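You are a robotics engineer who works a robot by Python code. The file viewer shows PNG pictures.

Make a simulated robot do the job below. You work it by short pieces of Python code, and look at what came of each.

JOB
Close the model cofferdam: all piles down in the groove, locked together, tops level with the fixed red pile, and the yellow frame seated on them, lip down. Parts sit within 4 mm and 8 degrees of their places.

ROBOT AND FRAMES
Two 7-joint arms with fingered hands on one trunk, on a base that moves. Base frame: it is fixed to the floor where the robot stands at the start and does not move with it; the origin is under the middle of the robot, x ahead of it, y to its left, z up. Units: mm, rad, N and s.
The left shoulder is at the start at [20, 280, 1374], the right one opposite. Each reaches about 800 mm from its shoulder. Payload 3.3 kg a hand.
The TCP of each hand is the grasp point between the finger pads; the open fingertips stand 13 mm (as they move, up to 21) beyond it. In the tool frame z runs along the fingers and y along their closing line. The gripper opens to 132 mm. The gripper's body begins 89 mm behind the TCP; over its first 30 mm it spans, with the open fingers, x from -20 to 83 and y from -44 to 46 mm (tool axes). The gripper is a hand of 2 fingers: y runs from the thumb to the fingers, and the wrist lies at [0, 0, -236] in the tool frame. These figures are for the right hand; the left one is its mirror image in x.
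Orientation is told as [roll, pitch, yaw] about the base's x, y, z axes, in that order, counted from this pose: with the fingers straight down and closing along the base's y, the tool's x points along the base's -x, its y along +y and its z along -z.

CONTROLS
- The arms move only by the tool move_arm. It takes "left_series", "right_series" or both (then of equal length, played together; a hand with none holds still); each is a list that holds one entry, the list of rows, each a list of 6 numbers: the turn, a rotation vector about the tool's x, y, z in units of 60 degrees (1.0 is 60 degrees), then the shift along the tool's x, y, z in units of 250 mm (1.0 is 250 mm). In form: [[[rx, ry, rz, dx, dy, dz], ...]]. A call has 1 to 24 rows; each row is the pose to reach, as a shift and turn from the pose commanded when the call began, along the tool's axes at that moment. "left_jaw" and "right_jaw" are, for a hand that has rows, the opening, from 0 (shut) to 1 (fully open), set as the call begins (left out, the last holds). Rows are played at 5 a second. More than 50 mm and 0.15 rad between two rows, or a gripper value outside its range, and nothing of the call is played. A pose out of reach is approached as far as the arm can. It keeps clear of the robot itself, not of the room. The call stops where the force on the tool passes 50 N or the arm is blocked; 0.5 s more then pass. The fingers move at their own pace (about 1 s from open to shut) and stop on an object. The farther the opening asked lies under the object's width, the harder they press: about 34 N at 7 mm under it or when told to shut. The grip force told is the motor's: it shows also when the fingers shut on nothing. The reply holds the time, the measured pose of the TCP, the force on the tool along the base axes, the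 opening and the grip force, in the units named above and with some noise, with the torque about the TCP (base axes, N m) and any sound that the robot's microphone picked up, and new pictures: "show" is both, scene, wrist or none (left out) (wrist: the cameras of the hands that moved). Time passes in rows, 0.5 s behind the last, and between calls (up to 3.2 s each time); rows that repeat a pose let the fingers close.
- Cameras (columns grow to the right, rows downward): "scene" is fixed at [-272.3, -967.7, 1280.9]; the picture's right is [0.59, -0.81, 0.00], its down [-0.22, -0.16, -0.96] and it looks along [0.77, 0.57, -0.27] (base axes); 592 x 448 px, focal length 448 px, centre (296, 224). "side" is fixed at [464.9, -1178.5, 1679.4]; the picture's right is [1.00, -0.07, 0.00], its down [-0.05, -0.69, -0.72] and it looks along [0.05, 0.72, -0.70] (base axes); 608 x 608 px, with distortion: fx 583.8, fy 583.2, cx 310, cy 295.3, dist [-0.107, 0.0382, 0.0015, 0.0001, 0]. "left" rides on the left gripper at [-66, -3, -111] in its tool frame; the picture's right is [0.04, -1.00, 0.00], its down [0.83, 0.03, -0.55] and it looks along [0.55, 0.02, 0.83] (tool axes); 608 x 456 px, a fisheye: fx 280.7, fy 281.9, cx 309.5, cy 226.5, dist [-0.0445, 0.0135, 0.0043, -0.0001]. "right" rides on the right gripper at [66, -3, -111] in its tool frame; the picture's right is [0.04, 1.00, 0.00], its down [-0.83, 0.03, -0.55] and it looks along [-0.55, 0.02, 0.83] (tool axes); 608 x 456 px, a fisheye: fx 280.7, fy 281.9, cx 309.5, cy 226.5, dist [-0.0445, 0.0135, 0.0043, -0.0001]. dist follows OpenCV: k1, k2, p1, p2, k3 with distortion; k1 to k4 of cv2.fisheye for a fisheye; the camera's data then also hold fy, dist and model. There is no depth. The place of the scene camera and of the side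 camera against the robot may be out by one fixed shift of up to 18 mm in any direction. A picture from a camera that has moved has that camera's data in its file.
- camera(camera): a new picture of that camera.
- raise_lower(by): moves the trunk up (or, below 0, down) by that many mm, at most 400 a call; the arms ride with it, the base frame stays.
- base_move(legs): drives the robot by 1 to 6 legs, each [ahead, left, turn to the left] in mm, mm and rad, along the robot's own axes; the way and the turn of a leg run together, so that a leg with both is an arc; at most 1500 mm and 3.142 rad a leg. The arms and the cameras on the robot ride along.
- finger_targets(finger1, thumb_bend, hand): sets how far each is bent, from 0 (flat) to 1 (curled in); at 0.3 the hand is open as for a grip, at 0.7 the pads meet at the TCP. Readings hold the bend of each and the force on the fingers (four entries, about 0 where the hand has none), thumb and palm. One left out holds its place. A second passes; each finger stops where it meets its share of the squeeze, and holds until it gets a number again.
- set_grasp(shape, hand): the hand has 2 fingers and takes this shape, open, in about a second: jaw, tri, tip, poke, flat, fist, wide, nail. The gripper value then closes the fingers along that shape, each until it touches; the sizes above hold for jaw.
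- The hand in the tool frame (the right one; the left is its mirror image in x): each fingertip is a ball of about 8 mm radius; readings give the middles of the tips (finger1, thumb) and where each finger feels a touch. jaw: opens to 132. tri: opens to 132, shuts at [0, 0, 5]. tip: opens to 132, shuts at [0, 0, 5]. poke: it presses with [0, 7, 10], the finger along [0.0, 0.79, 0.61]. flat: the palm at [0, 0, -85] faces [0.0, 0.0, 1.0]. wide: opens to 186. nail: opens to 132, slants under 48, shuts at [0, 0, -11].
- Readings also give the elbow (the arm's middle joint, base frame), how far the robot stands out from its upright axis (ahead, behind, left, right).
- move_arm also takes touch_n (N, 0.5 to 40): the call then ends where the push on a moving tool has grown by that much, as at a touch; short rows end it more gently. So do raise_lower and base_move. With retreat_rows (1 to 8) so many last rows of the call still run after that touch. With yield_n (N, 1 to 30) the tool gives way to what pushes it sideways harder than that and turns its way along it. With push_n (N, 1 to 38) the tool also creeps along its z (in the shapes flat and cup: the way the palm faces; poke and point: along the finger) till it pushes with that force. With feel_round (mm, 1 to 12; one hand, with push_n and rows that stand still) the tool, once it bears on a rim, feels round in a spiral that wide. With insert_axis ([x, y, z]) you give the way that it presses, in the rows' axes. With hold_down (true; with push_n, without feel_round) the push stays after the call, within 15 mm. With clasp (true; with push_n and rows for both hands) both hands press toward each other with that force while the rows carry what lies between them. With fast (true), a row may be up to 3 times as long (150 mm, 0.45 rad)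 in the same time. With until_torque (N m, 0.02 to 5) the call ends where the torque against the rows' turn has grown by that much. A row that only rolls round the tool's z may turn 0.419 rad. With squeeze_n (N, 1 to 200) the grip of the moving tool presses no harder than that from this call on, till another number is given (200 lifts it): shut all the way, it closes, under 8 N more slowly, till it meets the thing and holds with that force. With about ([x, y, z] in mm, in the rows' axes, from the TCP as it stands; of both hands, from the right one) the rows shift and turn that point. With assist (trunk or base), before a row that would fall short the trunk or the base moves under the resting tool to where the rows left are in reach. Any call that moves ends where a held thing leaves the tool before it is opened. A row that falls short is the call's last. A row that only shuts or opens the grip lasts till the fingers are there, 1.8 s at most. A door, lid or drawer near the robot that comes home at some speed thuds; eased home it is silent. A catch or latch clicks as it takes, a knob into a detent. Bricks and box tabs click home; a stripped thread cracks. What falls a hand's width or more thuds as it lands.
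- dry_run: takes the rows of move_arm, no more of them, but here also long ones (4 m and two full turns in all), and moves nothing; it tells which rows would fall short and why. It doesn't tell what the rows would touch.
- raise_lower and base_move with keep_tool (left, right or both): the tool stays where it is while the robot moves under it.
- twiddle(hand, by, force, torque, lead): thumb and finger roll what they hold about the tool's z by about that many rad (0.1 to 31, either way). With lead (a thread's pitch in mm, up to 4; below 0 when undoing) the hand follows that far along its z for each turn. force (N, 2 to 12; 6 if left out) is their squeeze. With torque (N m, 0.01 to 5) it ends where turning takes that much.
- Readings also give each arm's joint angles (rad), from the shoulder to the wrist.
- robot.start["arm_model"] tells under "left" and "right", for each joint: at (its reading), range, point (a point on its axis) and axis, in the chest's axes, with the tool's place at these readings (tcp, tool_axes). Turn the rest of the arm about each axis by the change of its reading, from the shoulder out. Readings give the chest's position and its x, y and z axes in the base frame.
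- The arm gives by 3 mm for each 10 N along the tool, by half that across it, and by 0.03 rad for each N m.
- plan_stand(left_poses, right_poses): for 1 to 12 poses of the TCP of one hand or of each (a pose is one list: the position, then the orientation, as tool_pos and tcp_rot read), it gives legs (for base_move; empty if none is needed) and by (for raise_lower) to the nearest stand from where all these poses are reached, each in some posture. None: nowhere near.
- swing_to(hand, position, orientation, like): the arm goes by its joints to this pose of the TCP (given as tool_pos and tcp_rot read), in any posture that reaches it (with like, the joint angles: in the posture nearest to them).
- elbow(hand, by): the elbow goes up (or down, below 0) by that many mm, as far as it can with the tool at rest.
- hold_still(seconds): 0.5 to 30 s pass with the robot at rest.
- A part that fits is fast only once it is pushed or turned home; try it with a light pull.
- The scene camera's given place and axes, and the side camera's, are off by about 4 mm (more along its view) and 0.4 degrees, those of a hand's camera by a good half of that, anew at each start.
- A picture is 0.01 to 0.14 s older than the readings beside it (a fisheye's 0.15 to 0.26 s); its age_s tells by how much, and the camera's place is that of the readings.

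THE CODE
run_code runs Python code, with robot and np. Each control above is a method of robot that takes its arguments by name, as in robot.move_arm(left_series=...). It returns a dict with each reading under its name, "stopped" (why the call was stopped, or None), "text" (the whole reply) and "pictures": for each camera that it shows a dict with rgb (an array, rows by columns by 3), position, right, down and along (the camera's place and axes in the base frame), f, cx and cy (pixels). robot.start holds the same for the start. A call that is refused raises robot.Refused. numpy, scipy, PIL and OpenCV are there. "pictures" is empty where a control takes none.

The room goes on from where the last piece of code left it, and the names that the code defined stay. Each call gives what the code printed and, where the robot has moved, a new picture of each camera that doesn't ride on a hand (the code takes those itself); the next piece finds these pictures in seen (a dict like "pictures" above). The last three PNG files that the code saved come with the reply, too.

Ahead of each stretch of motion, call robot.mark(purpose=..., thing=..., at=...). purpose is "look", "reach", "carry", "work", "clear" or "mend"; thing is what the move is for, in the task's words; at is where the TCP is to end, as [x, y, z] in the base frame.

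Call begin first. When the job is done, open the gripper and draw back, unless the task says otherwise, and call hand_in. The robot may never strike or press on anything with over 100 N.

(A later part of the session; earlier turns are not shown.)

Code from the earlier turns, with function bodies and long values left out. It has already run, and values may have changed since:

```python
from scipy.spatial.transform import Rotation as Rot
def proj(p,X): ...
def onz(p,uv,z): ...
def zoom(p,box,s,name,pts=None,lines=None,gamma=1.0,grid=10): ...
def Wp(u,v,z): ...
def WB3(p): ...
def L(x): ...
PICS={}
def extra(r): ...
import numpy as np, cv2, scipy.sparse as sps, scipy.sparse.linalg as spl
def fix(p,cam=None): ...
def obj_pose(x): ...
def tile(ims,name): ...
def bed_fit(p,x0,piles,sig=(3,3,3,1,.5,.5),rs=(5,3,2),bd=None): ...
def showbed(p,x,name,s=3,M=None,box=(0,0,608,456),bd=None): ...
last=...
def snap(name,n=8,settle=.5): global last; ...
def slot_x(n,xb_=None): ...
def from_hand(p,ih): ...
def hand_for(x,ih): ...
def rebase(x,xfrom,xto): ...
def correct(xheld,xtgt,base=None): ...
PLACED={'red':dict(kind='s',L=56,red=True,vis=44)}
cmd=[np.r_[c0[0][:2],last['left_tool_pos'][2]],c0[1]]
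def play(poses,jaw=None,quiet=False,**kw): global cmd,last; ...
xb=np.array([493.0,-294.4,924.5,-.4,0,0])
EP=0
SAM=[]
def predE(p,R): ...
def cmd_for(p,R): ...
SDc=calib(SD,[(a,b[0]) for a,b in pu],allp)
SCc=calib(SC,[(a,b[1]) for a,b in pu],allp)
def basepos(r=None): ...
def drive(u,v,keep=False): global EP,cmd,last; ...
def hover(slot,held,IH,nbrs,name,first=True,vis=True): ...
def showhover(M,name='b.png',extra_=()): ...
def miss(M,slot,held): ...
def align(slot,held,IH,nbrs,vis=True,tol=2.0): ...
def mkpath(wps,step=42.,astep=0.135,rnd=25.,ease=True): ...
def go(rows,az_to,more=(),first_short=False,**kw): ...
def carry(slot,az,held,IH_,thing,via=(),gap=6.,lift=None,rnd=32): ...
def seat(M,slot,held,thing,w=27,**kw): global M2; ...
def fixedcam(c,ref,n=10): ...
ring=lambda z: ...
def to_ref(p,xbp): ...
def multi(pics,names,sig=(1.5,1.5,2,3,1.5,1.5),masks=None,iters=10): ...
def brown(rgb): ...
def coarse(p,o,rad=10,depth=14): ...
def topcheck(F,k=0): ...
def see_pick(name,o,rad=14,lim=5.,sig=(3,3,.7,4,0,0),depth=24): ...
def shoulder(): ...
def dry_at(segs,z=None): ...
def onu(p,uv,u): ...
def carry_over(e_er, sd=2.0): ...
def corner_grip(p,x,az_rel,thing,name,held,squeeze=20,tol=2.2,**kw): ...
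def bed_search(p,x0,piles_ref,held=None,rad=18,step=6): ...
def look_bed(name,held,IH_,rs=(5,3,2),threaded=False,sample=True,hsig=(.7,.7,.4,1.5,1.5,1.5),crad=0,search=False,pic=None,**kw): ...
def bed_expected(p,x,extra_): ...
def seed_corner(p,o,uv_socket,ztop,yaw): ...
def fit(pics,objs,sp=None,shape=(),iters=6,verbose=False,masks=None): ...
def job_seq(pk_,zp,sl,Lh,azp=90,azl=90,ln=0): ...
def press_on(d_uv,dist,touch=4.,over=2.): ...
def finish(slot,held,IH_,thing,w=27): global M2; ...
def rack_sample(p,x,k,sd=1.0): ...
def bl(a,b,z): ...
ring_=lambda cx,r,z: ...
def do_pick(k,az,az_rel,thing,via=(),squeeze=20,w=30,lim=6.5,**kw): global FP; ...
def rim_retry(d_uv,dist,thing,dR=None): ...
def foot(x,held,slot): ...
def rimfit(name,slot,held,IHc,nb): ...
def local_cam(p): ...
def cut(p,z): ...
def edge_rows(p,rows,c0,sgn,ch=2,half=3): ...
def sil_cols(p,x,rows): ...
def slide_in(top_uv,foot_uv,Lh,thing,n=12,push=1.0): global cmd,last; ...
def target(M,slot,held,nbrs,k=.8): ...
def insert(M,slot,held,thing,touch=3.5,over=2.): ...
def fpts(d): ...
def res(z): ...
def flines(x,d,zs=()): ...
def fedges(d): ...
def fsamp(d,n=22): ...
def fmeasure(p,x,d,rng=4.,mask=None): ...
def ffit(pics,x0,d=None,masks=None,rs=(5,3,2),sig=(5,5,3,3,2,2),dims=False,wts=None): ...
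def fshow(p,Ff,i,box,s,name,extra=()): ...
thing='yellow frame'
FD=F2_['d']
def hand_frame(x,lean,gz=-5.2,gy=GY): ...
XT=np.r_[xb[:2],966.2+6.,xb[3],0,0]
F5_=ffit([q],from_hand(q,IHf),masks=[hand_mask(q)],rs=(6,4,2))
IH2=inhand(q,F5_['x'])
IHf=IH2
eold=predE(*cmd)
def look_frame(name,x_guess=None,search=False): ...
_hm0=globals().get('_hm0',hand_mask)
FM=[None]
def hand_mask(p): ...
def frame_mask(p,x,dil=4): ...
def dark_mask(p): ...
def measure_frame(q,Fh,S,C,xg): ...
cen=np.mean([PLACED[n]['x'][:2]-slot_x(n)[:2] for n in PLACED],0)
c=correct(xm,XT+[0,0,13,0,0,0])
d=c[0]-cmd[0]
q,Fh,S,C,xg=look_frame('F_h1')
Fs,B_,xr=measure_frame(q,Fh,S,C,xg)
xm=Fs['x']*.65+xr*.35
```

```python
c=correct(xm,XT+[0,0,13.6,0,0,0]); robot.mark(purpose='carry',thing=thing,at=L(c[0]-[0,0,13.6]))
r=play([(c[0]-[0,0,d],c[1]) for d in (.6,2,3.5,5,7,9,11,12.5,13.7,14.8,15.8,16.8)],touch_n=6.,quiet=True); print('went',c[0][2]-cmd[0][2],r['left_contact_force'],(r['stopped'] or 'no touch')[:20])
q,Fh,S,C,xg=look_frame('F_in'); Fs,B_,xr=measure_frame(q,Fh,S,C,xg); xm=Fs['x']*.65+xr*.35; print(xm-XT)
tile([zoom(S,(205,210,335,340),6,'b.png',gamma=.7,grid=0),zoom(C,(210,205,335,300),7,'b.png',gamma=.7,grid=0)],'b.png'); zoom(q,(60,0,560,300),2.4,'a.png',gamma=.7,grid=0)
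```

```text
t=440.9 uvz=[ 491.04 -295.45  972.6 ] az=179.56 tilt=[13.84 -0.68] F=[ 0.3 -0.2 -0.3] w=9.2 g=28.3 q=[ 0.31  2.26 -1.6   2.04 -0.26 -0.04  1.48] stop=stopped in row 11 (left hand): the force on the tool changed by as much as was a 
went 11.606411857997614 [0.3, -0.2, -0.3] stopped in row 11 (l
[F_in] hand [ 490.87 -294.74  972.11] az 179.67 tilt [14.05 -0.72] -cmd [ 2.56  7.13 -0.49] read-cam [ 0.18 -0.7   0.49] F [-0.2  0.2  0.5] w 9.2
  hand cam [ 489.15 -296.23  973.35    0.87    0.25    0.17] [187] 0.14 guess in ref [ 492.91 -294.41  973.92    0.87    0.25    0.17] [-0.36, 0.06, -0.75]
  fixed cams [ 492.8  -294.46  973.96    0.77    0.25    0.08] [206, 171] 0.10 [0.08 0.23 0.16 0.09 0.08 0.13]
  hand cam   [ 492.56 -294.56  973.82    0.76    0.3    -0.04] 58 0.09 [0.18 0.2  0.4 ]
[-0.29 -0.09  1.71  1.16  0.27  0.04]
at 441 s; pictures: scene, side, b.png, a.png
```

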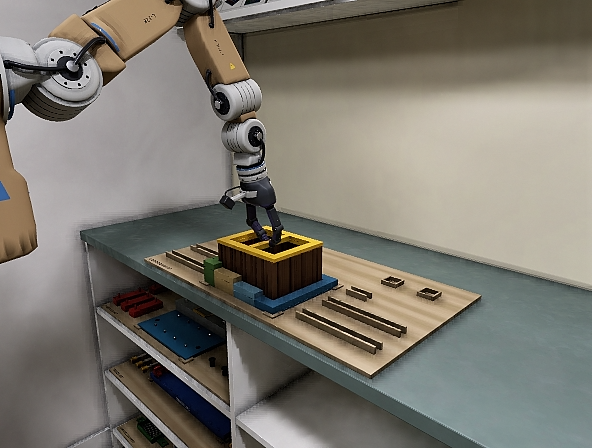

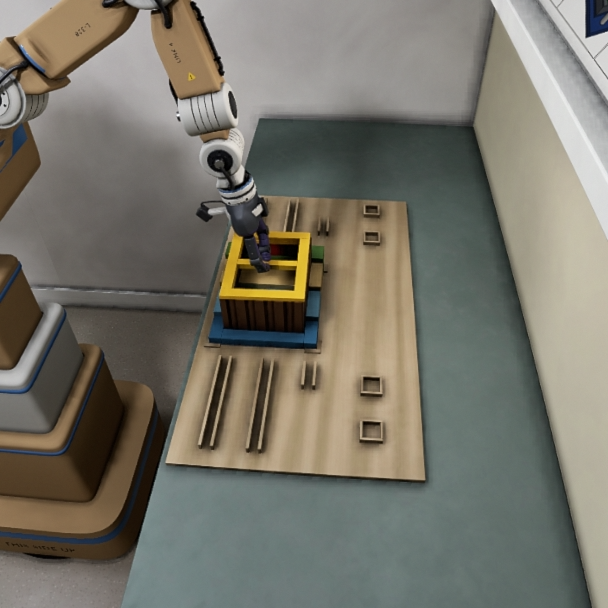

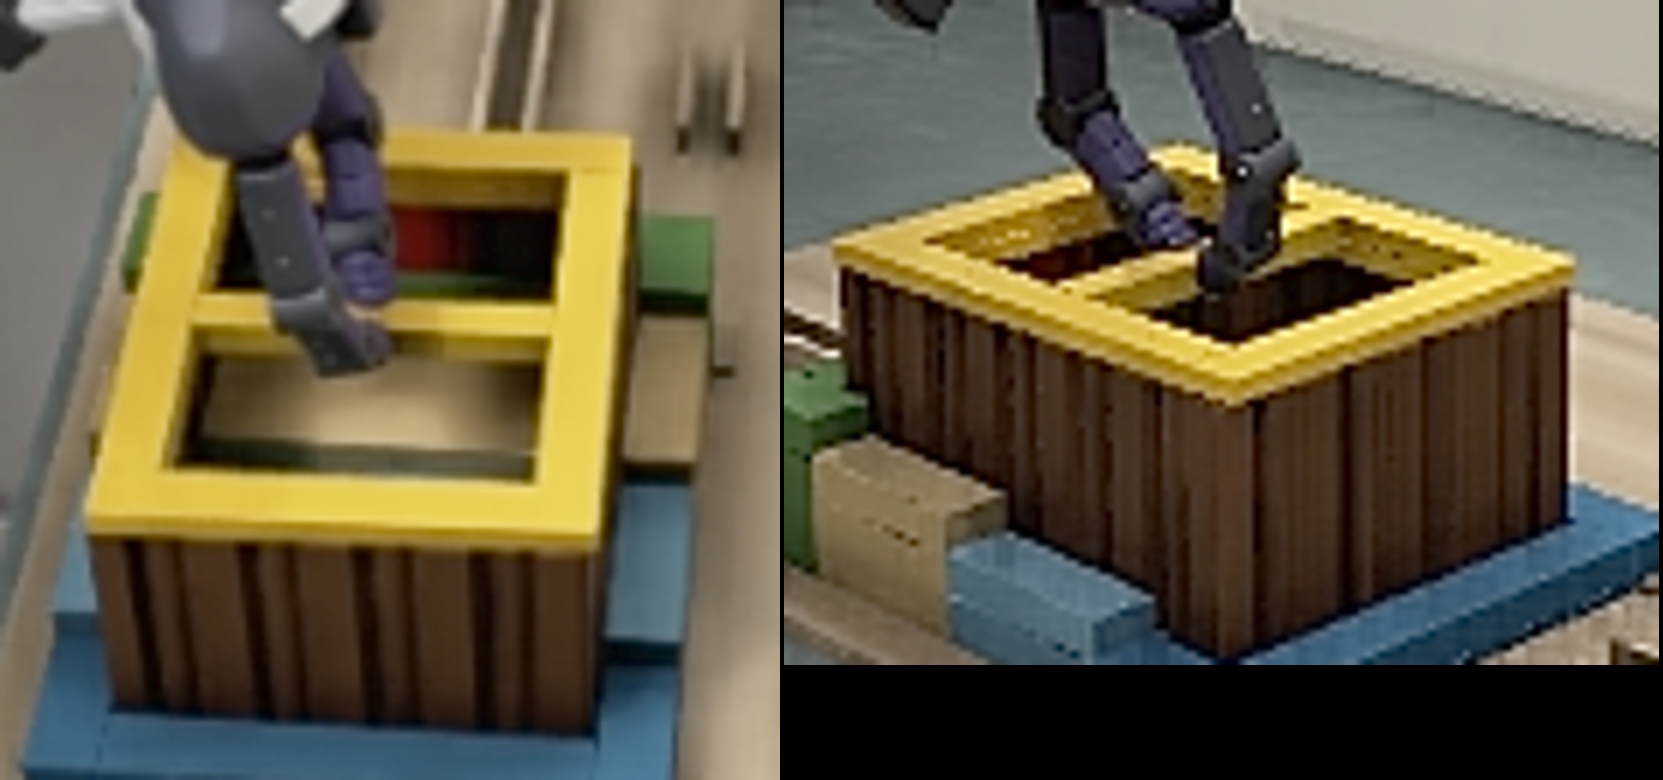

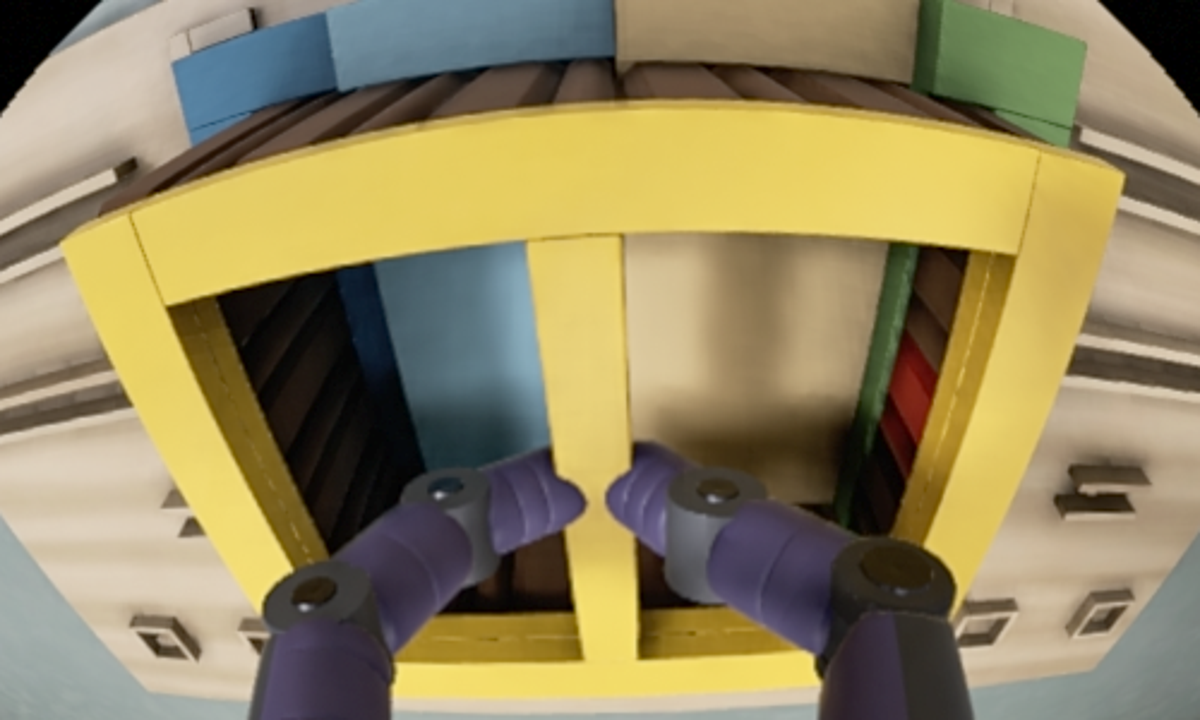

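```python
c=[x.copy() for x in cmd]; robot.mark(purpose='clear',thing=thing,at=L(c[0]+[0,0,45]))
r=play([(c[0]-[0,0,.8],c[1])]*3+[(c[0]+Wp(-8*f,0,45*f),c[1]) for f in (.12,.4,.75,1.)],jaw=36/132); print(extra(r))
q=fix(snap('F_out')); x0=Fh['x'].copy(); Fh=ffit([q],x0,masks=[hand_mask(q)],rs=(6,4,2)); S=fixedcam('side',SDc,n=16); C=fixedcam('scene',SCc,n=16)
Fs,B_,xr=measure_frame(q,Fh,S,C,xm); xm=Fs['x']*.65+xr*.35; print(xm-XT,last['left_mean force'])
tile([zoom(S,(205,210,335,340),6,'b.png',gamma=.7,grid=0),zoom(C,(210,205,335,300),7,'b.png',gamma=.7,grid=0)],'b.png'); fshow(q,Fh,0,np.array((90,0,530,280)),2.7,'a.png')
```

```text
t=443.9 uvz=[ 482.39 -296.41 1017.2 ] az=179.56 tilt=[13.95 -0.62] F=[-1.1 -0.2  0.2] w=38.0 g=0.0 q=[ 0.29  2.41 -1.53  2.12 -0.3   0.04  1.5 ] stop=None 
["left joints allow a turn about the tool's z of: [4.712, -1.571]"]
[F_out] hand [ 483.02 -294.89 1016.4 ] az 179.67 tilt [14.11 -0.67] -cmd [ 2.71  6.99 -1.2 ] read-cam [-0.44 -1.4   0.7 ] F [-0.9  0.1  0. ] w 38.0
  fixed cams [ 492.52 -294.03  973.79    0.68    0.15    0.07] [231, 205] 0.10 [0.07 0.21 0.14 0.09 0.07 0.12]
  hand cam   [ 492.67 -294.37  973.54    0.59    0.32    0.03] 79 0.09 [0.18 0.2  0.48]
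[-0.43  0.25  1.5   1.05  0.21  0.05] [-0.2, 0.28, 0.1]
at 444 s; pictures: scene, side, b.png, a.png
```

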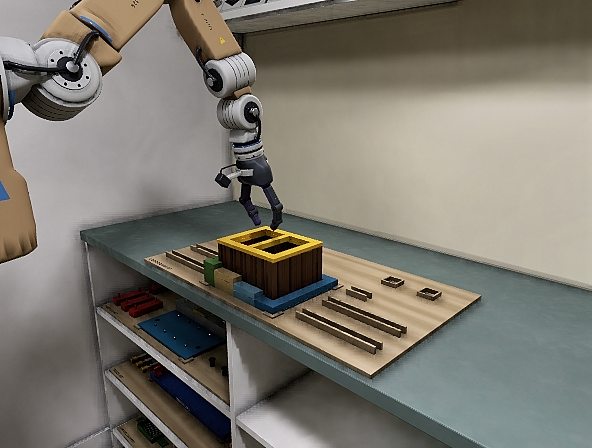

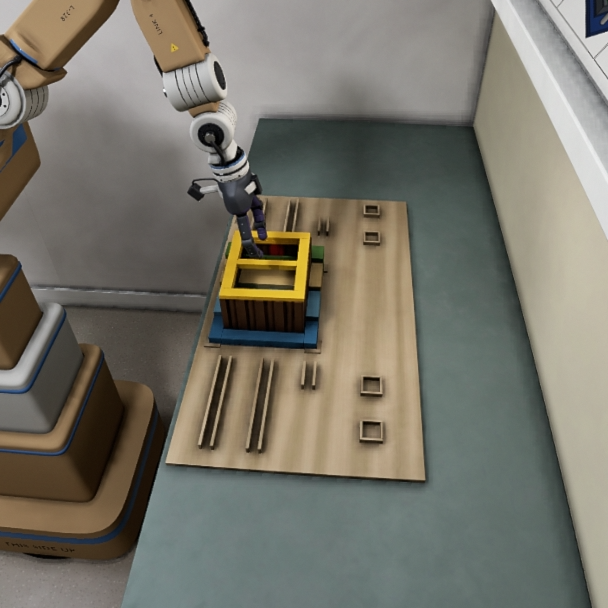

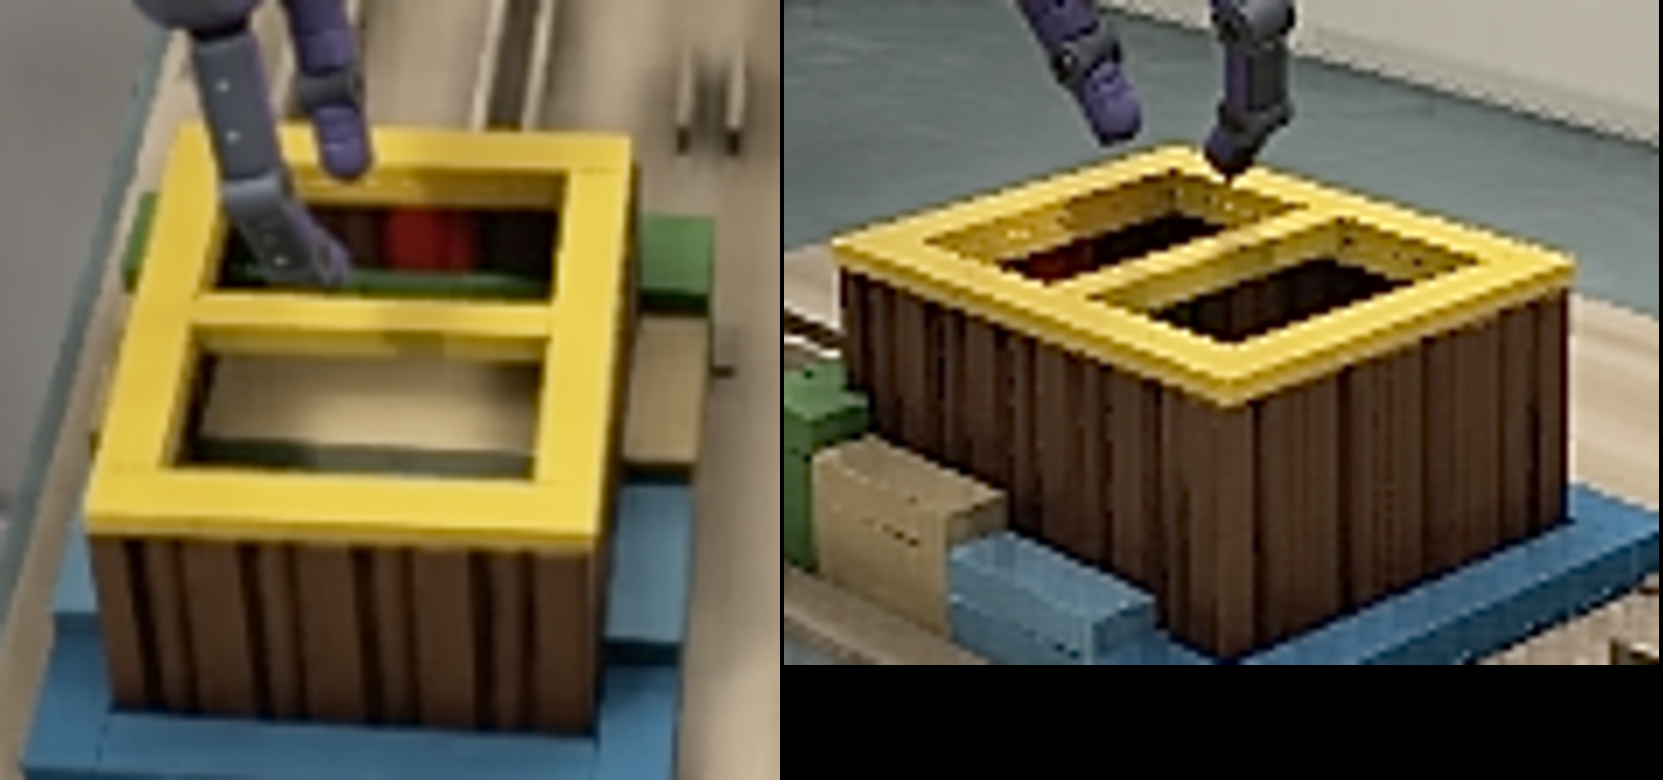

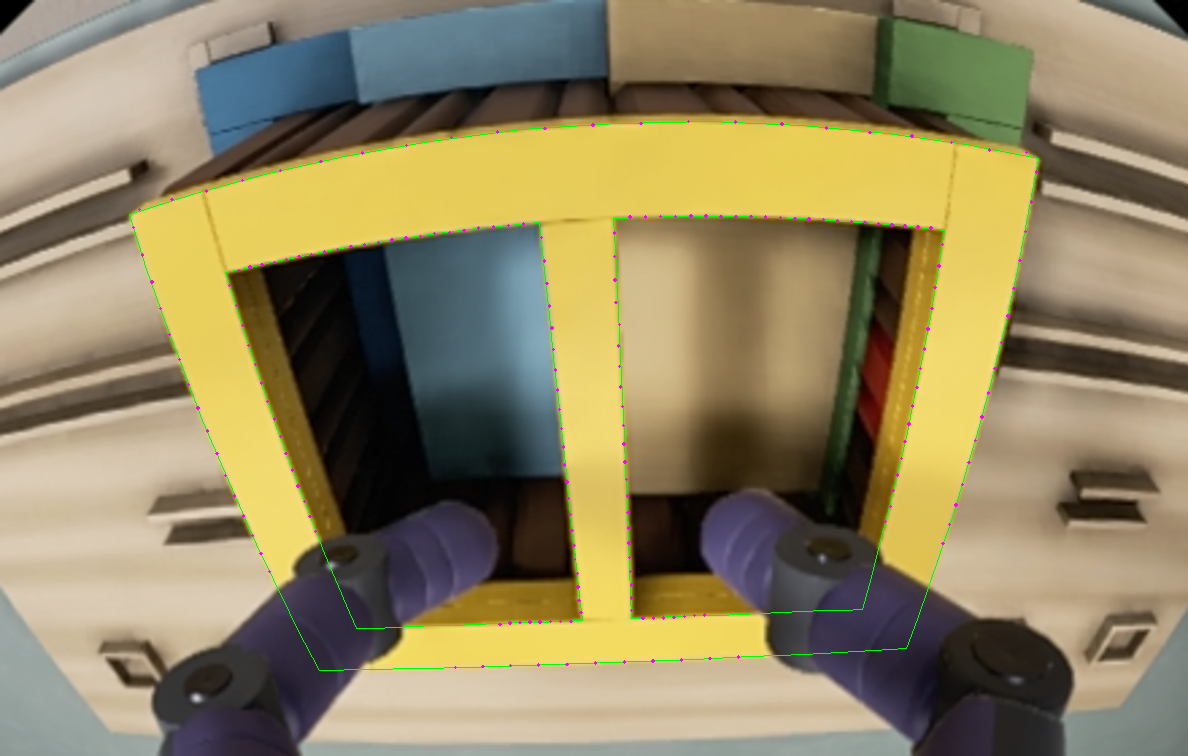

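```python
tgt=cmd[0]+Wp(-62,0,95); robot.mark(purpose='clear',thing=thing,at=L(tgt))
R1=Rot.from_rotvec(Wp(0,np.radians(10),0)).as_matrix()@cmd[1]
r=go(mkpath([(cmd[0]+Wp(-12,0,45),cmd[1]),(tgt,R1)],step=28,astep=.08,rnd=25),180,jaw=1.0)
qu=fix(PICS['F_up']); t,R=obj_pose(F5_['x'])
for nm,uv in (('seam',(465.75,144.5)),('lip bottom',(458.25,144.5))):
    o_=R.T@(np.array(qu['position'])-t); d_=R.T@(onz(qu,np.array(uv),900.)-np.array(qu['position'])); print(nm,o_+d_*(FD['bi']-o_[1])/d_[1])
q=fix(snap('final')); S=fixedcam('side',SDc,n=16); C=fixedcam('scene',SCc,n=16)
Fs=ffit([S,C],xm,masks=[dark_mask(S),dark_mask(C)],rs=(3,2),wts=[1,.6]); print(Fs['x']-XT)
tile([zoom(S,(195,210,335,355),6,'b.png',gamma=.6,grid=0),zoom(C,(195,205,350,320),6,'b.png',gamma=.6,grid=0)],'b.png'); zoom(q,(150,60,480,330),3.4,'a.png',gamma=.6,grid=0)
```

```text
t=446.1 uvz=[ 421.73 -296.27 1111.7 ] az=179.79 tilt=[ 4.46 -0.76] F=[-0.1 -0.3 -0.2] w=131.9 g=0.1 q=[ 0.89  2.56 -1.11  2.18 -1.23  0.4   1.4 ] stop=None 
seam [-33.31  70.85  -6.49]
lip bottom [-29.31  70.85 -12.78]
[final] hand [ 421.52 -294.6  1111.12] az 179.96 tilt [ 4.43 -0.57] -cmd [ 3.22  7.27 -1.48] read-cam [ 0.28 -1.46  0.38] F [0.8 0.2 0.8] w 131.9
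[-0.46  0.36  1.59  1.09  0.14  0.06]
at 447 s; pictures: scene, side, b.png, a.png
```

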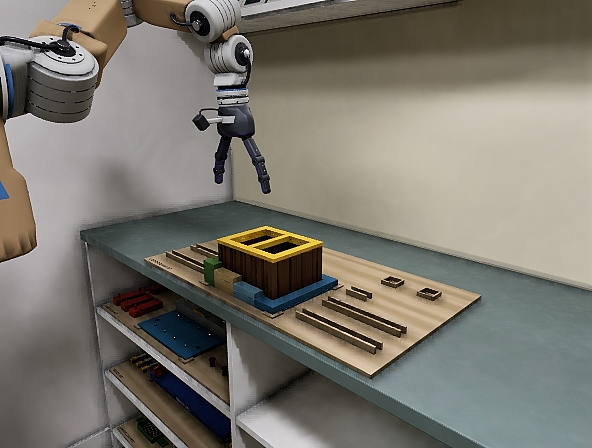

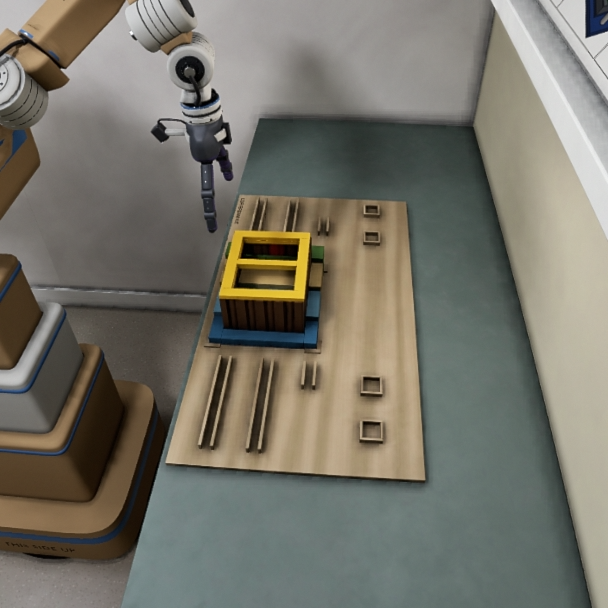

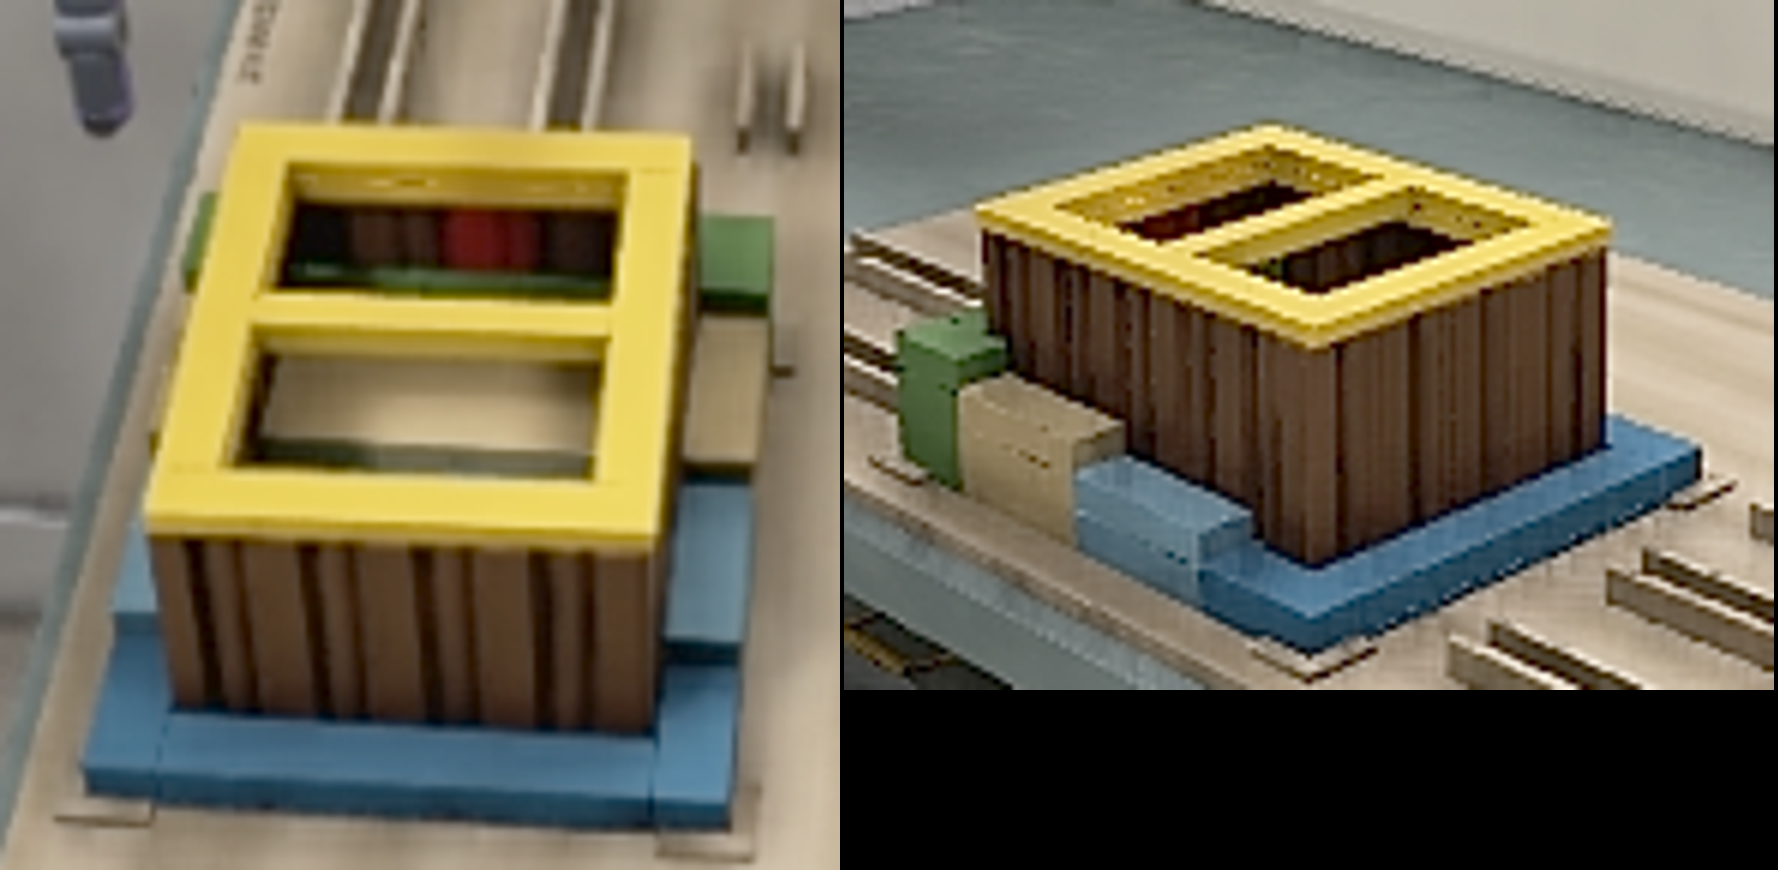

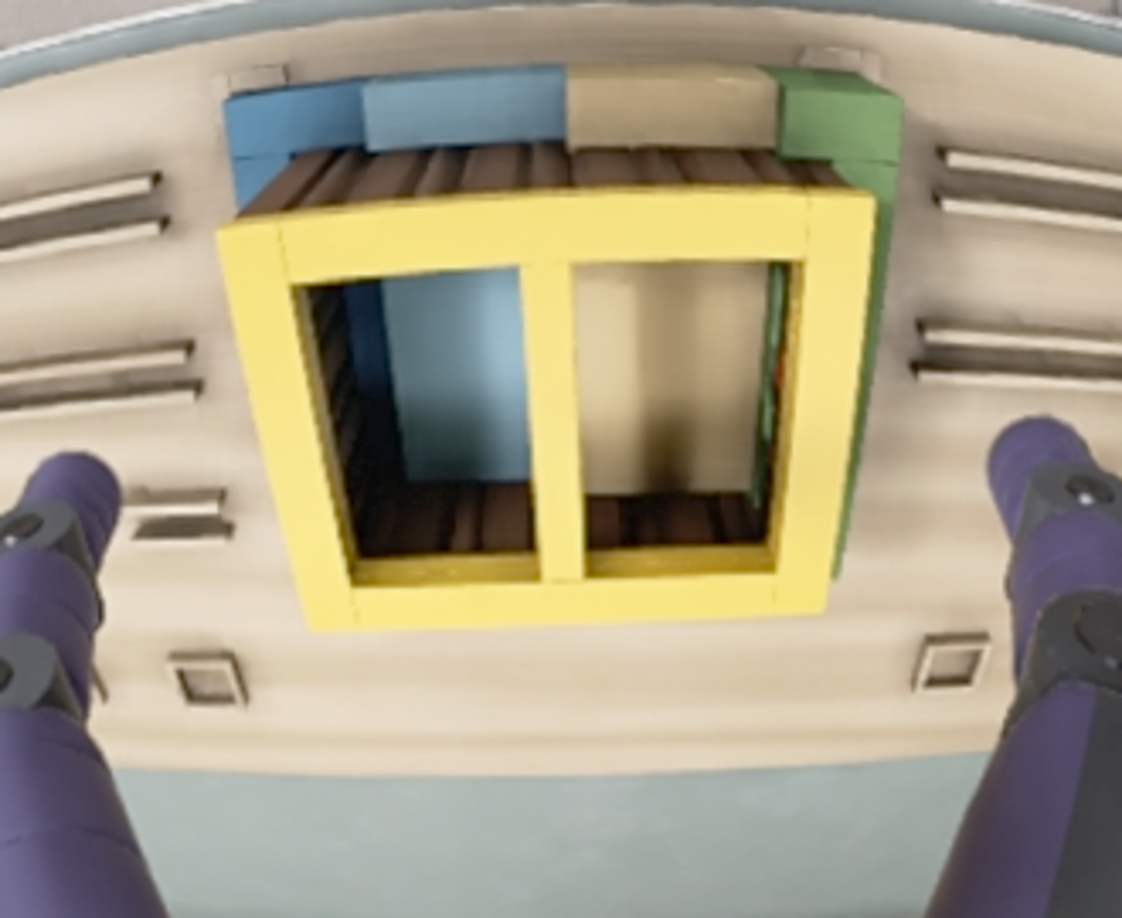

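Request:
hand_in()

```text
Handed in.
```

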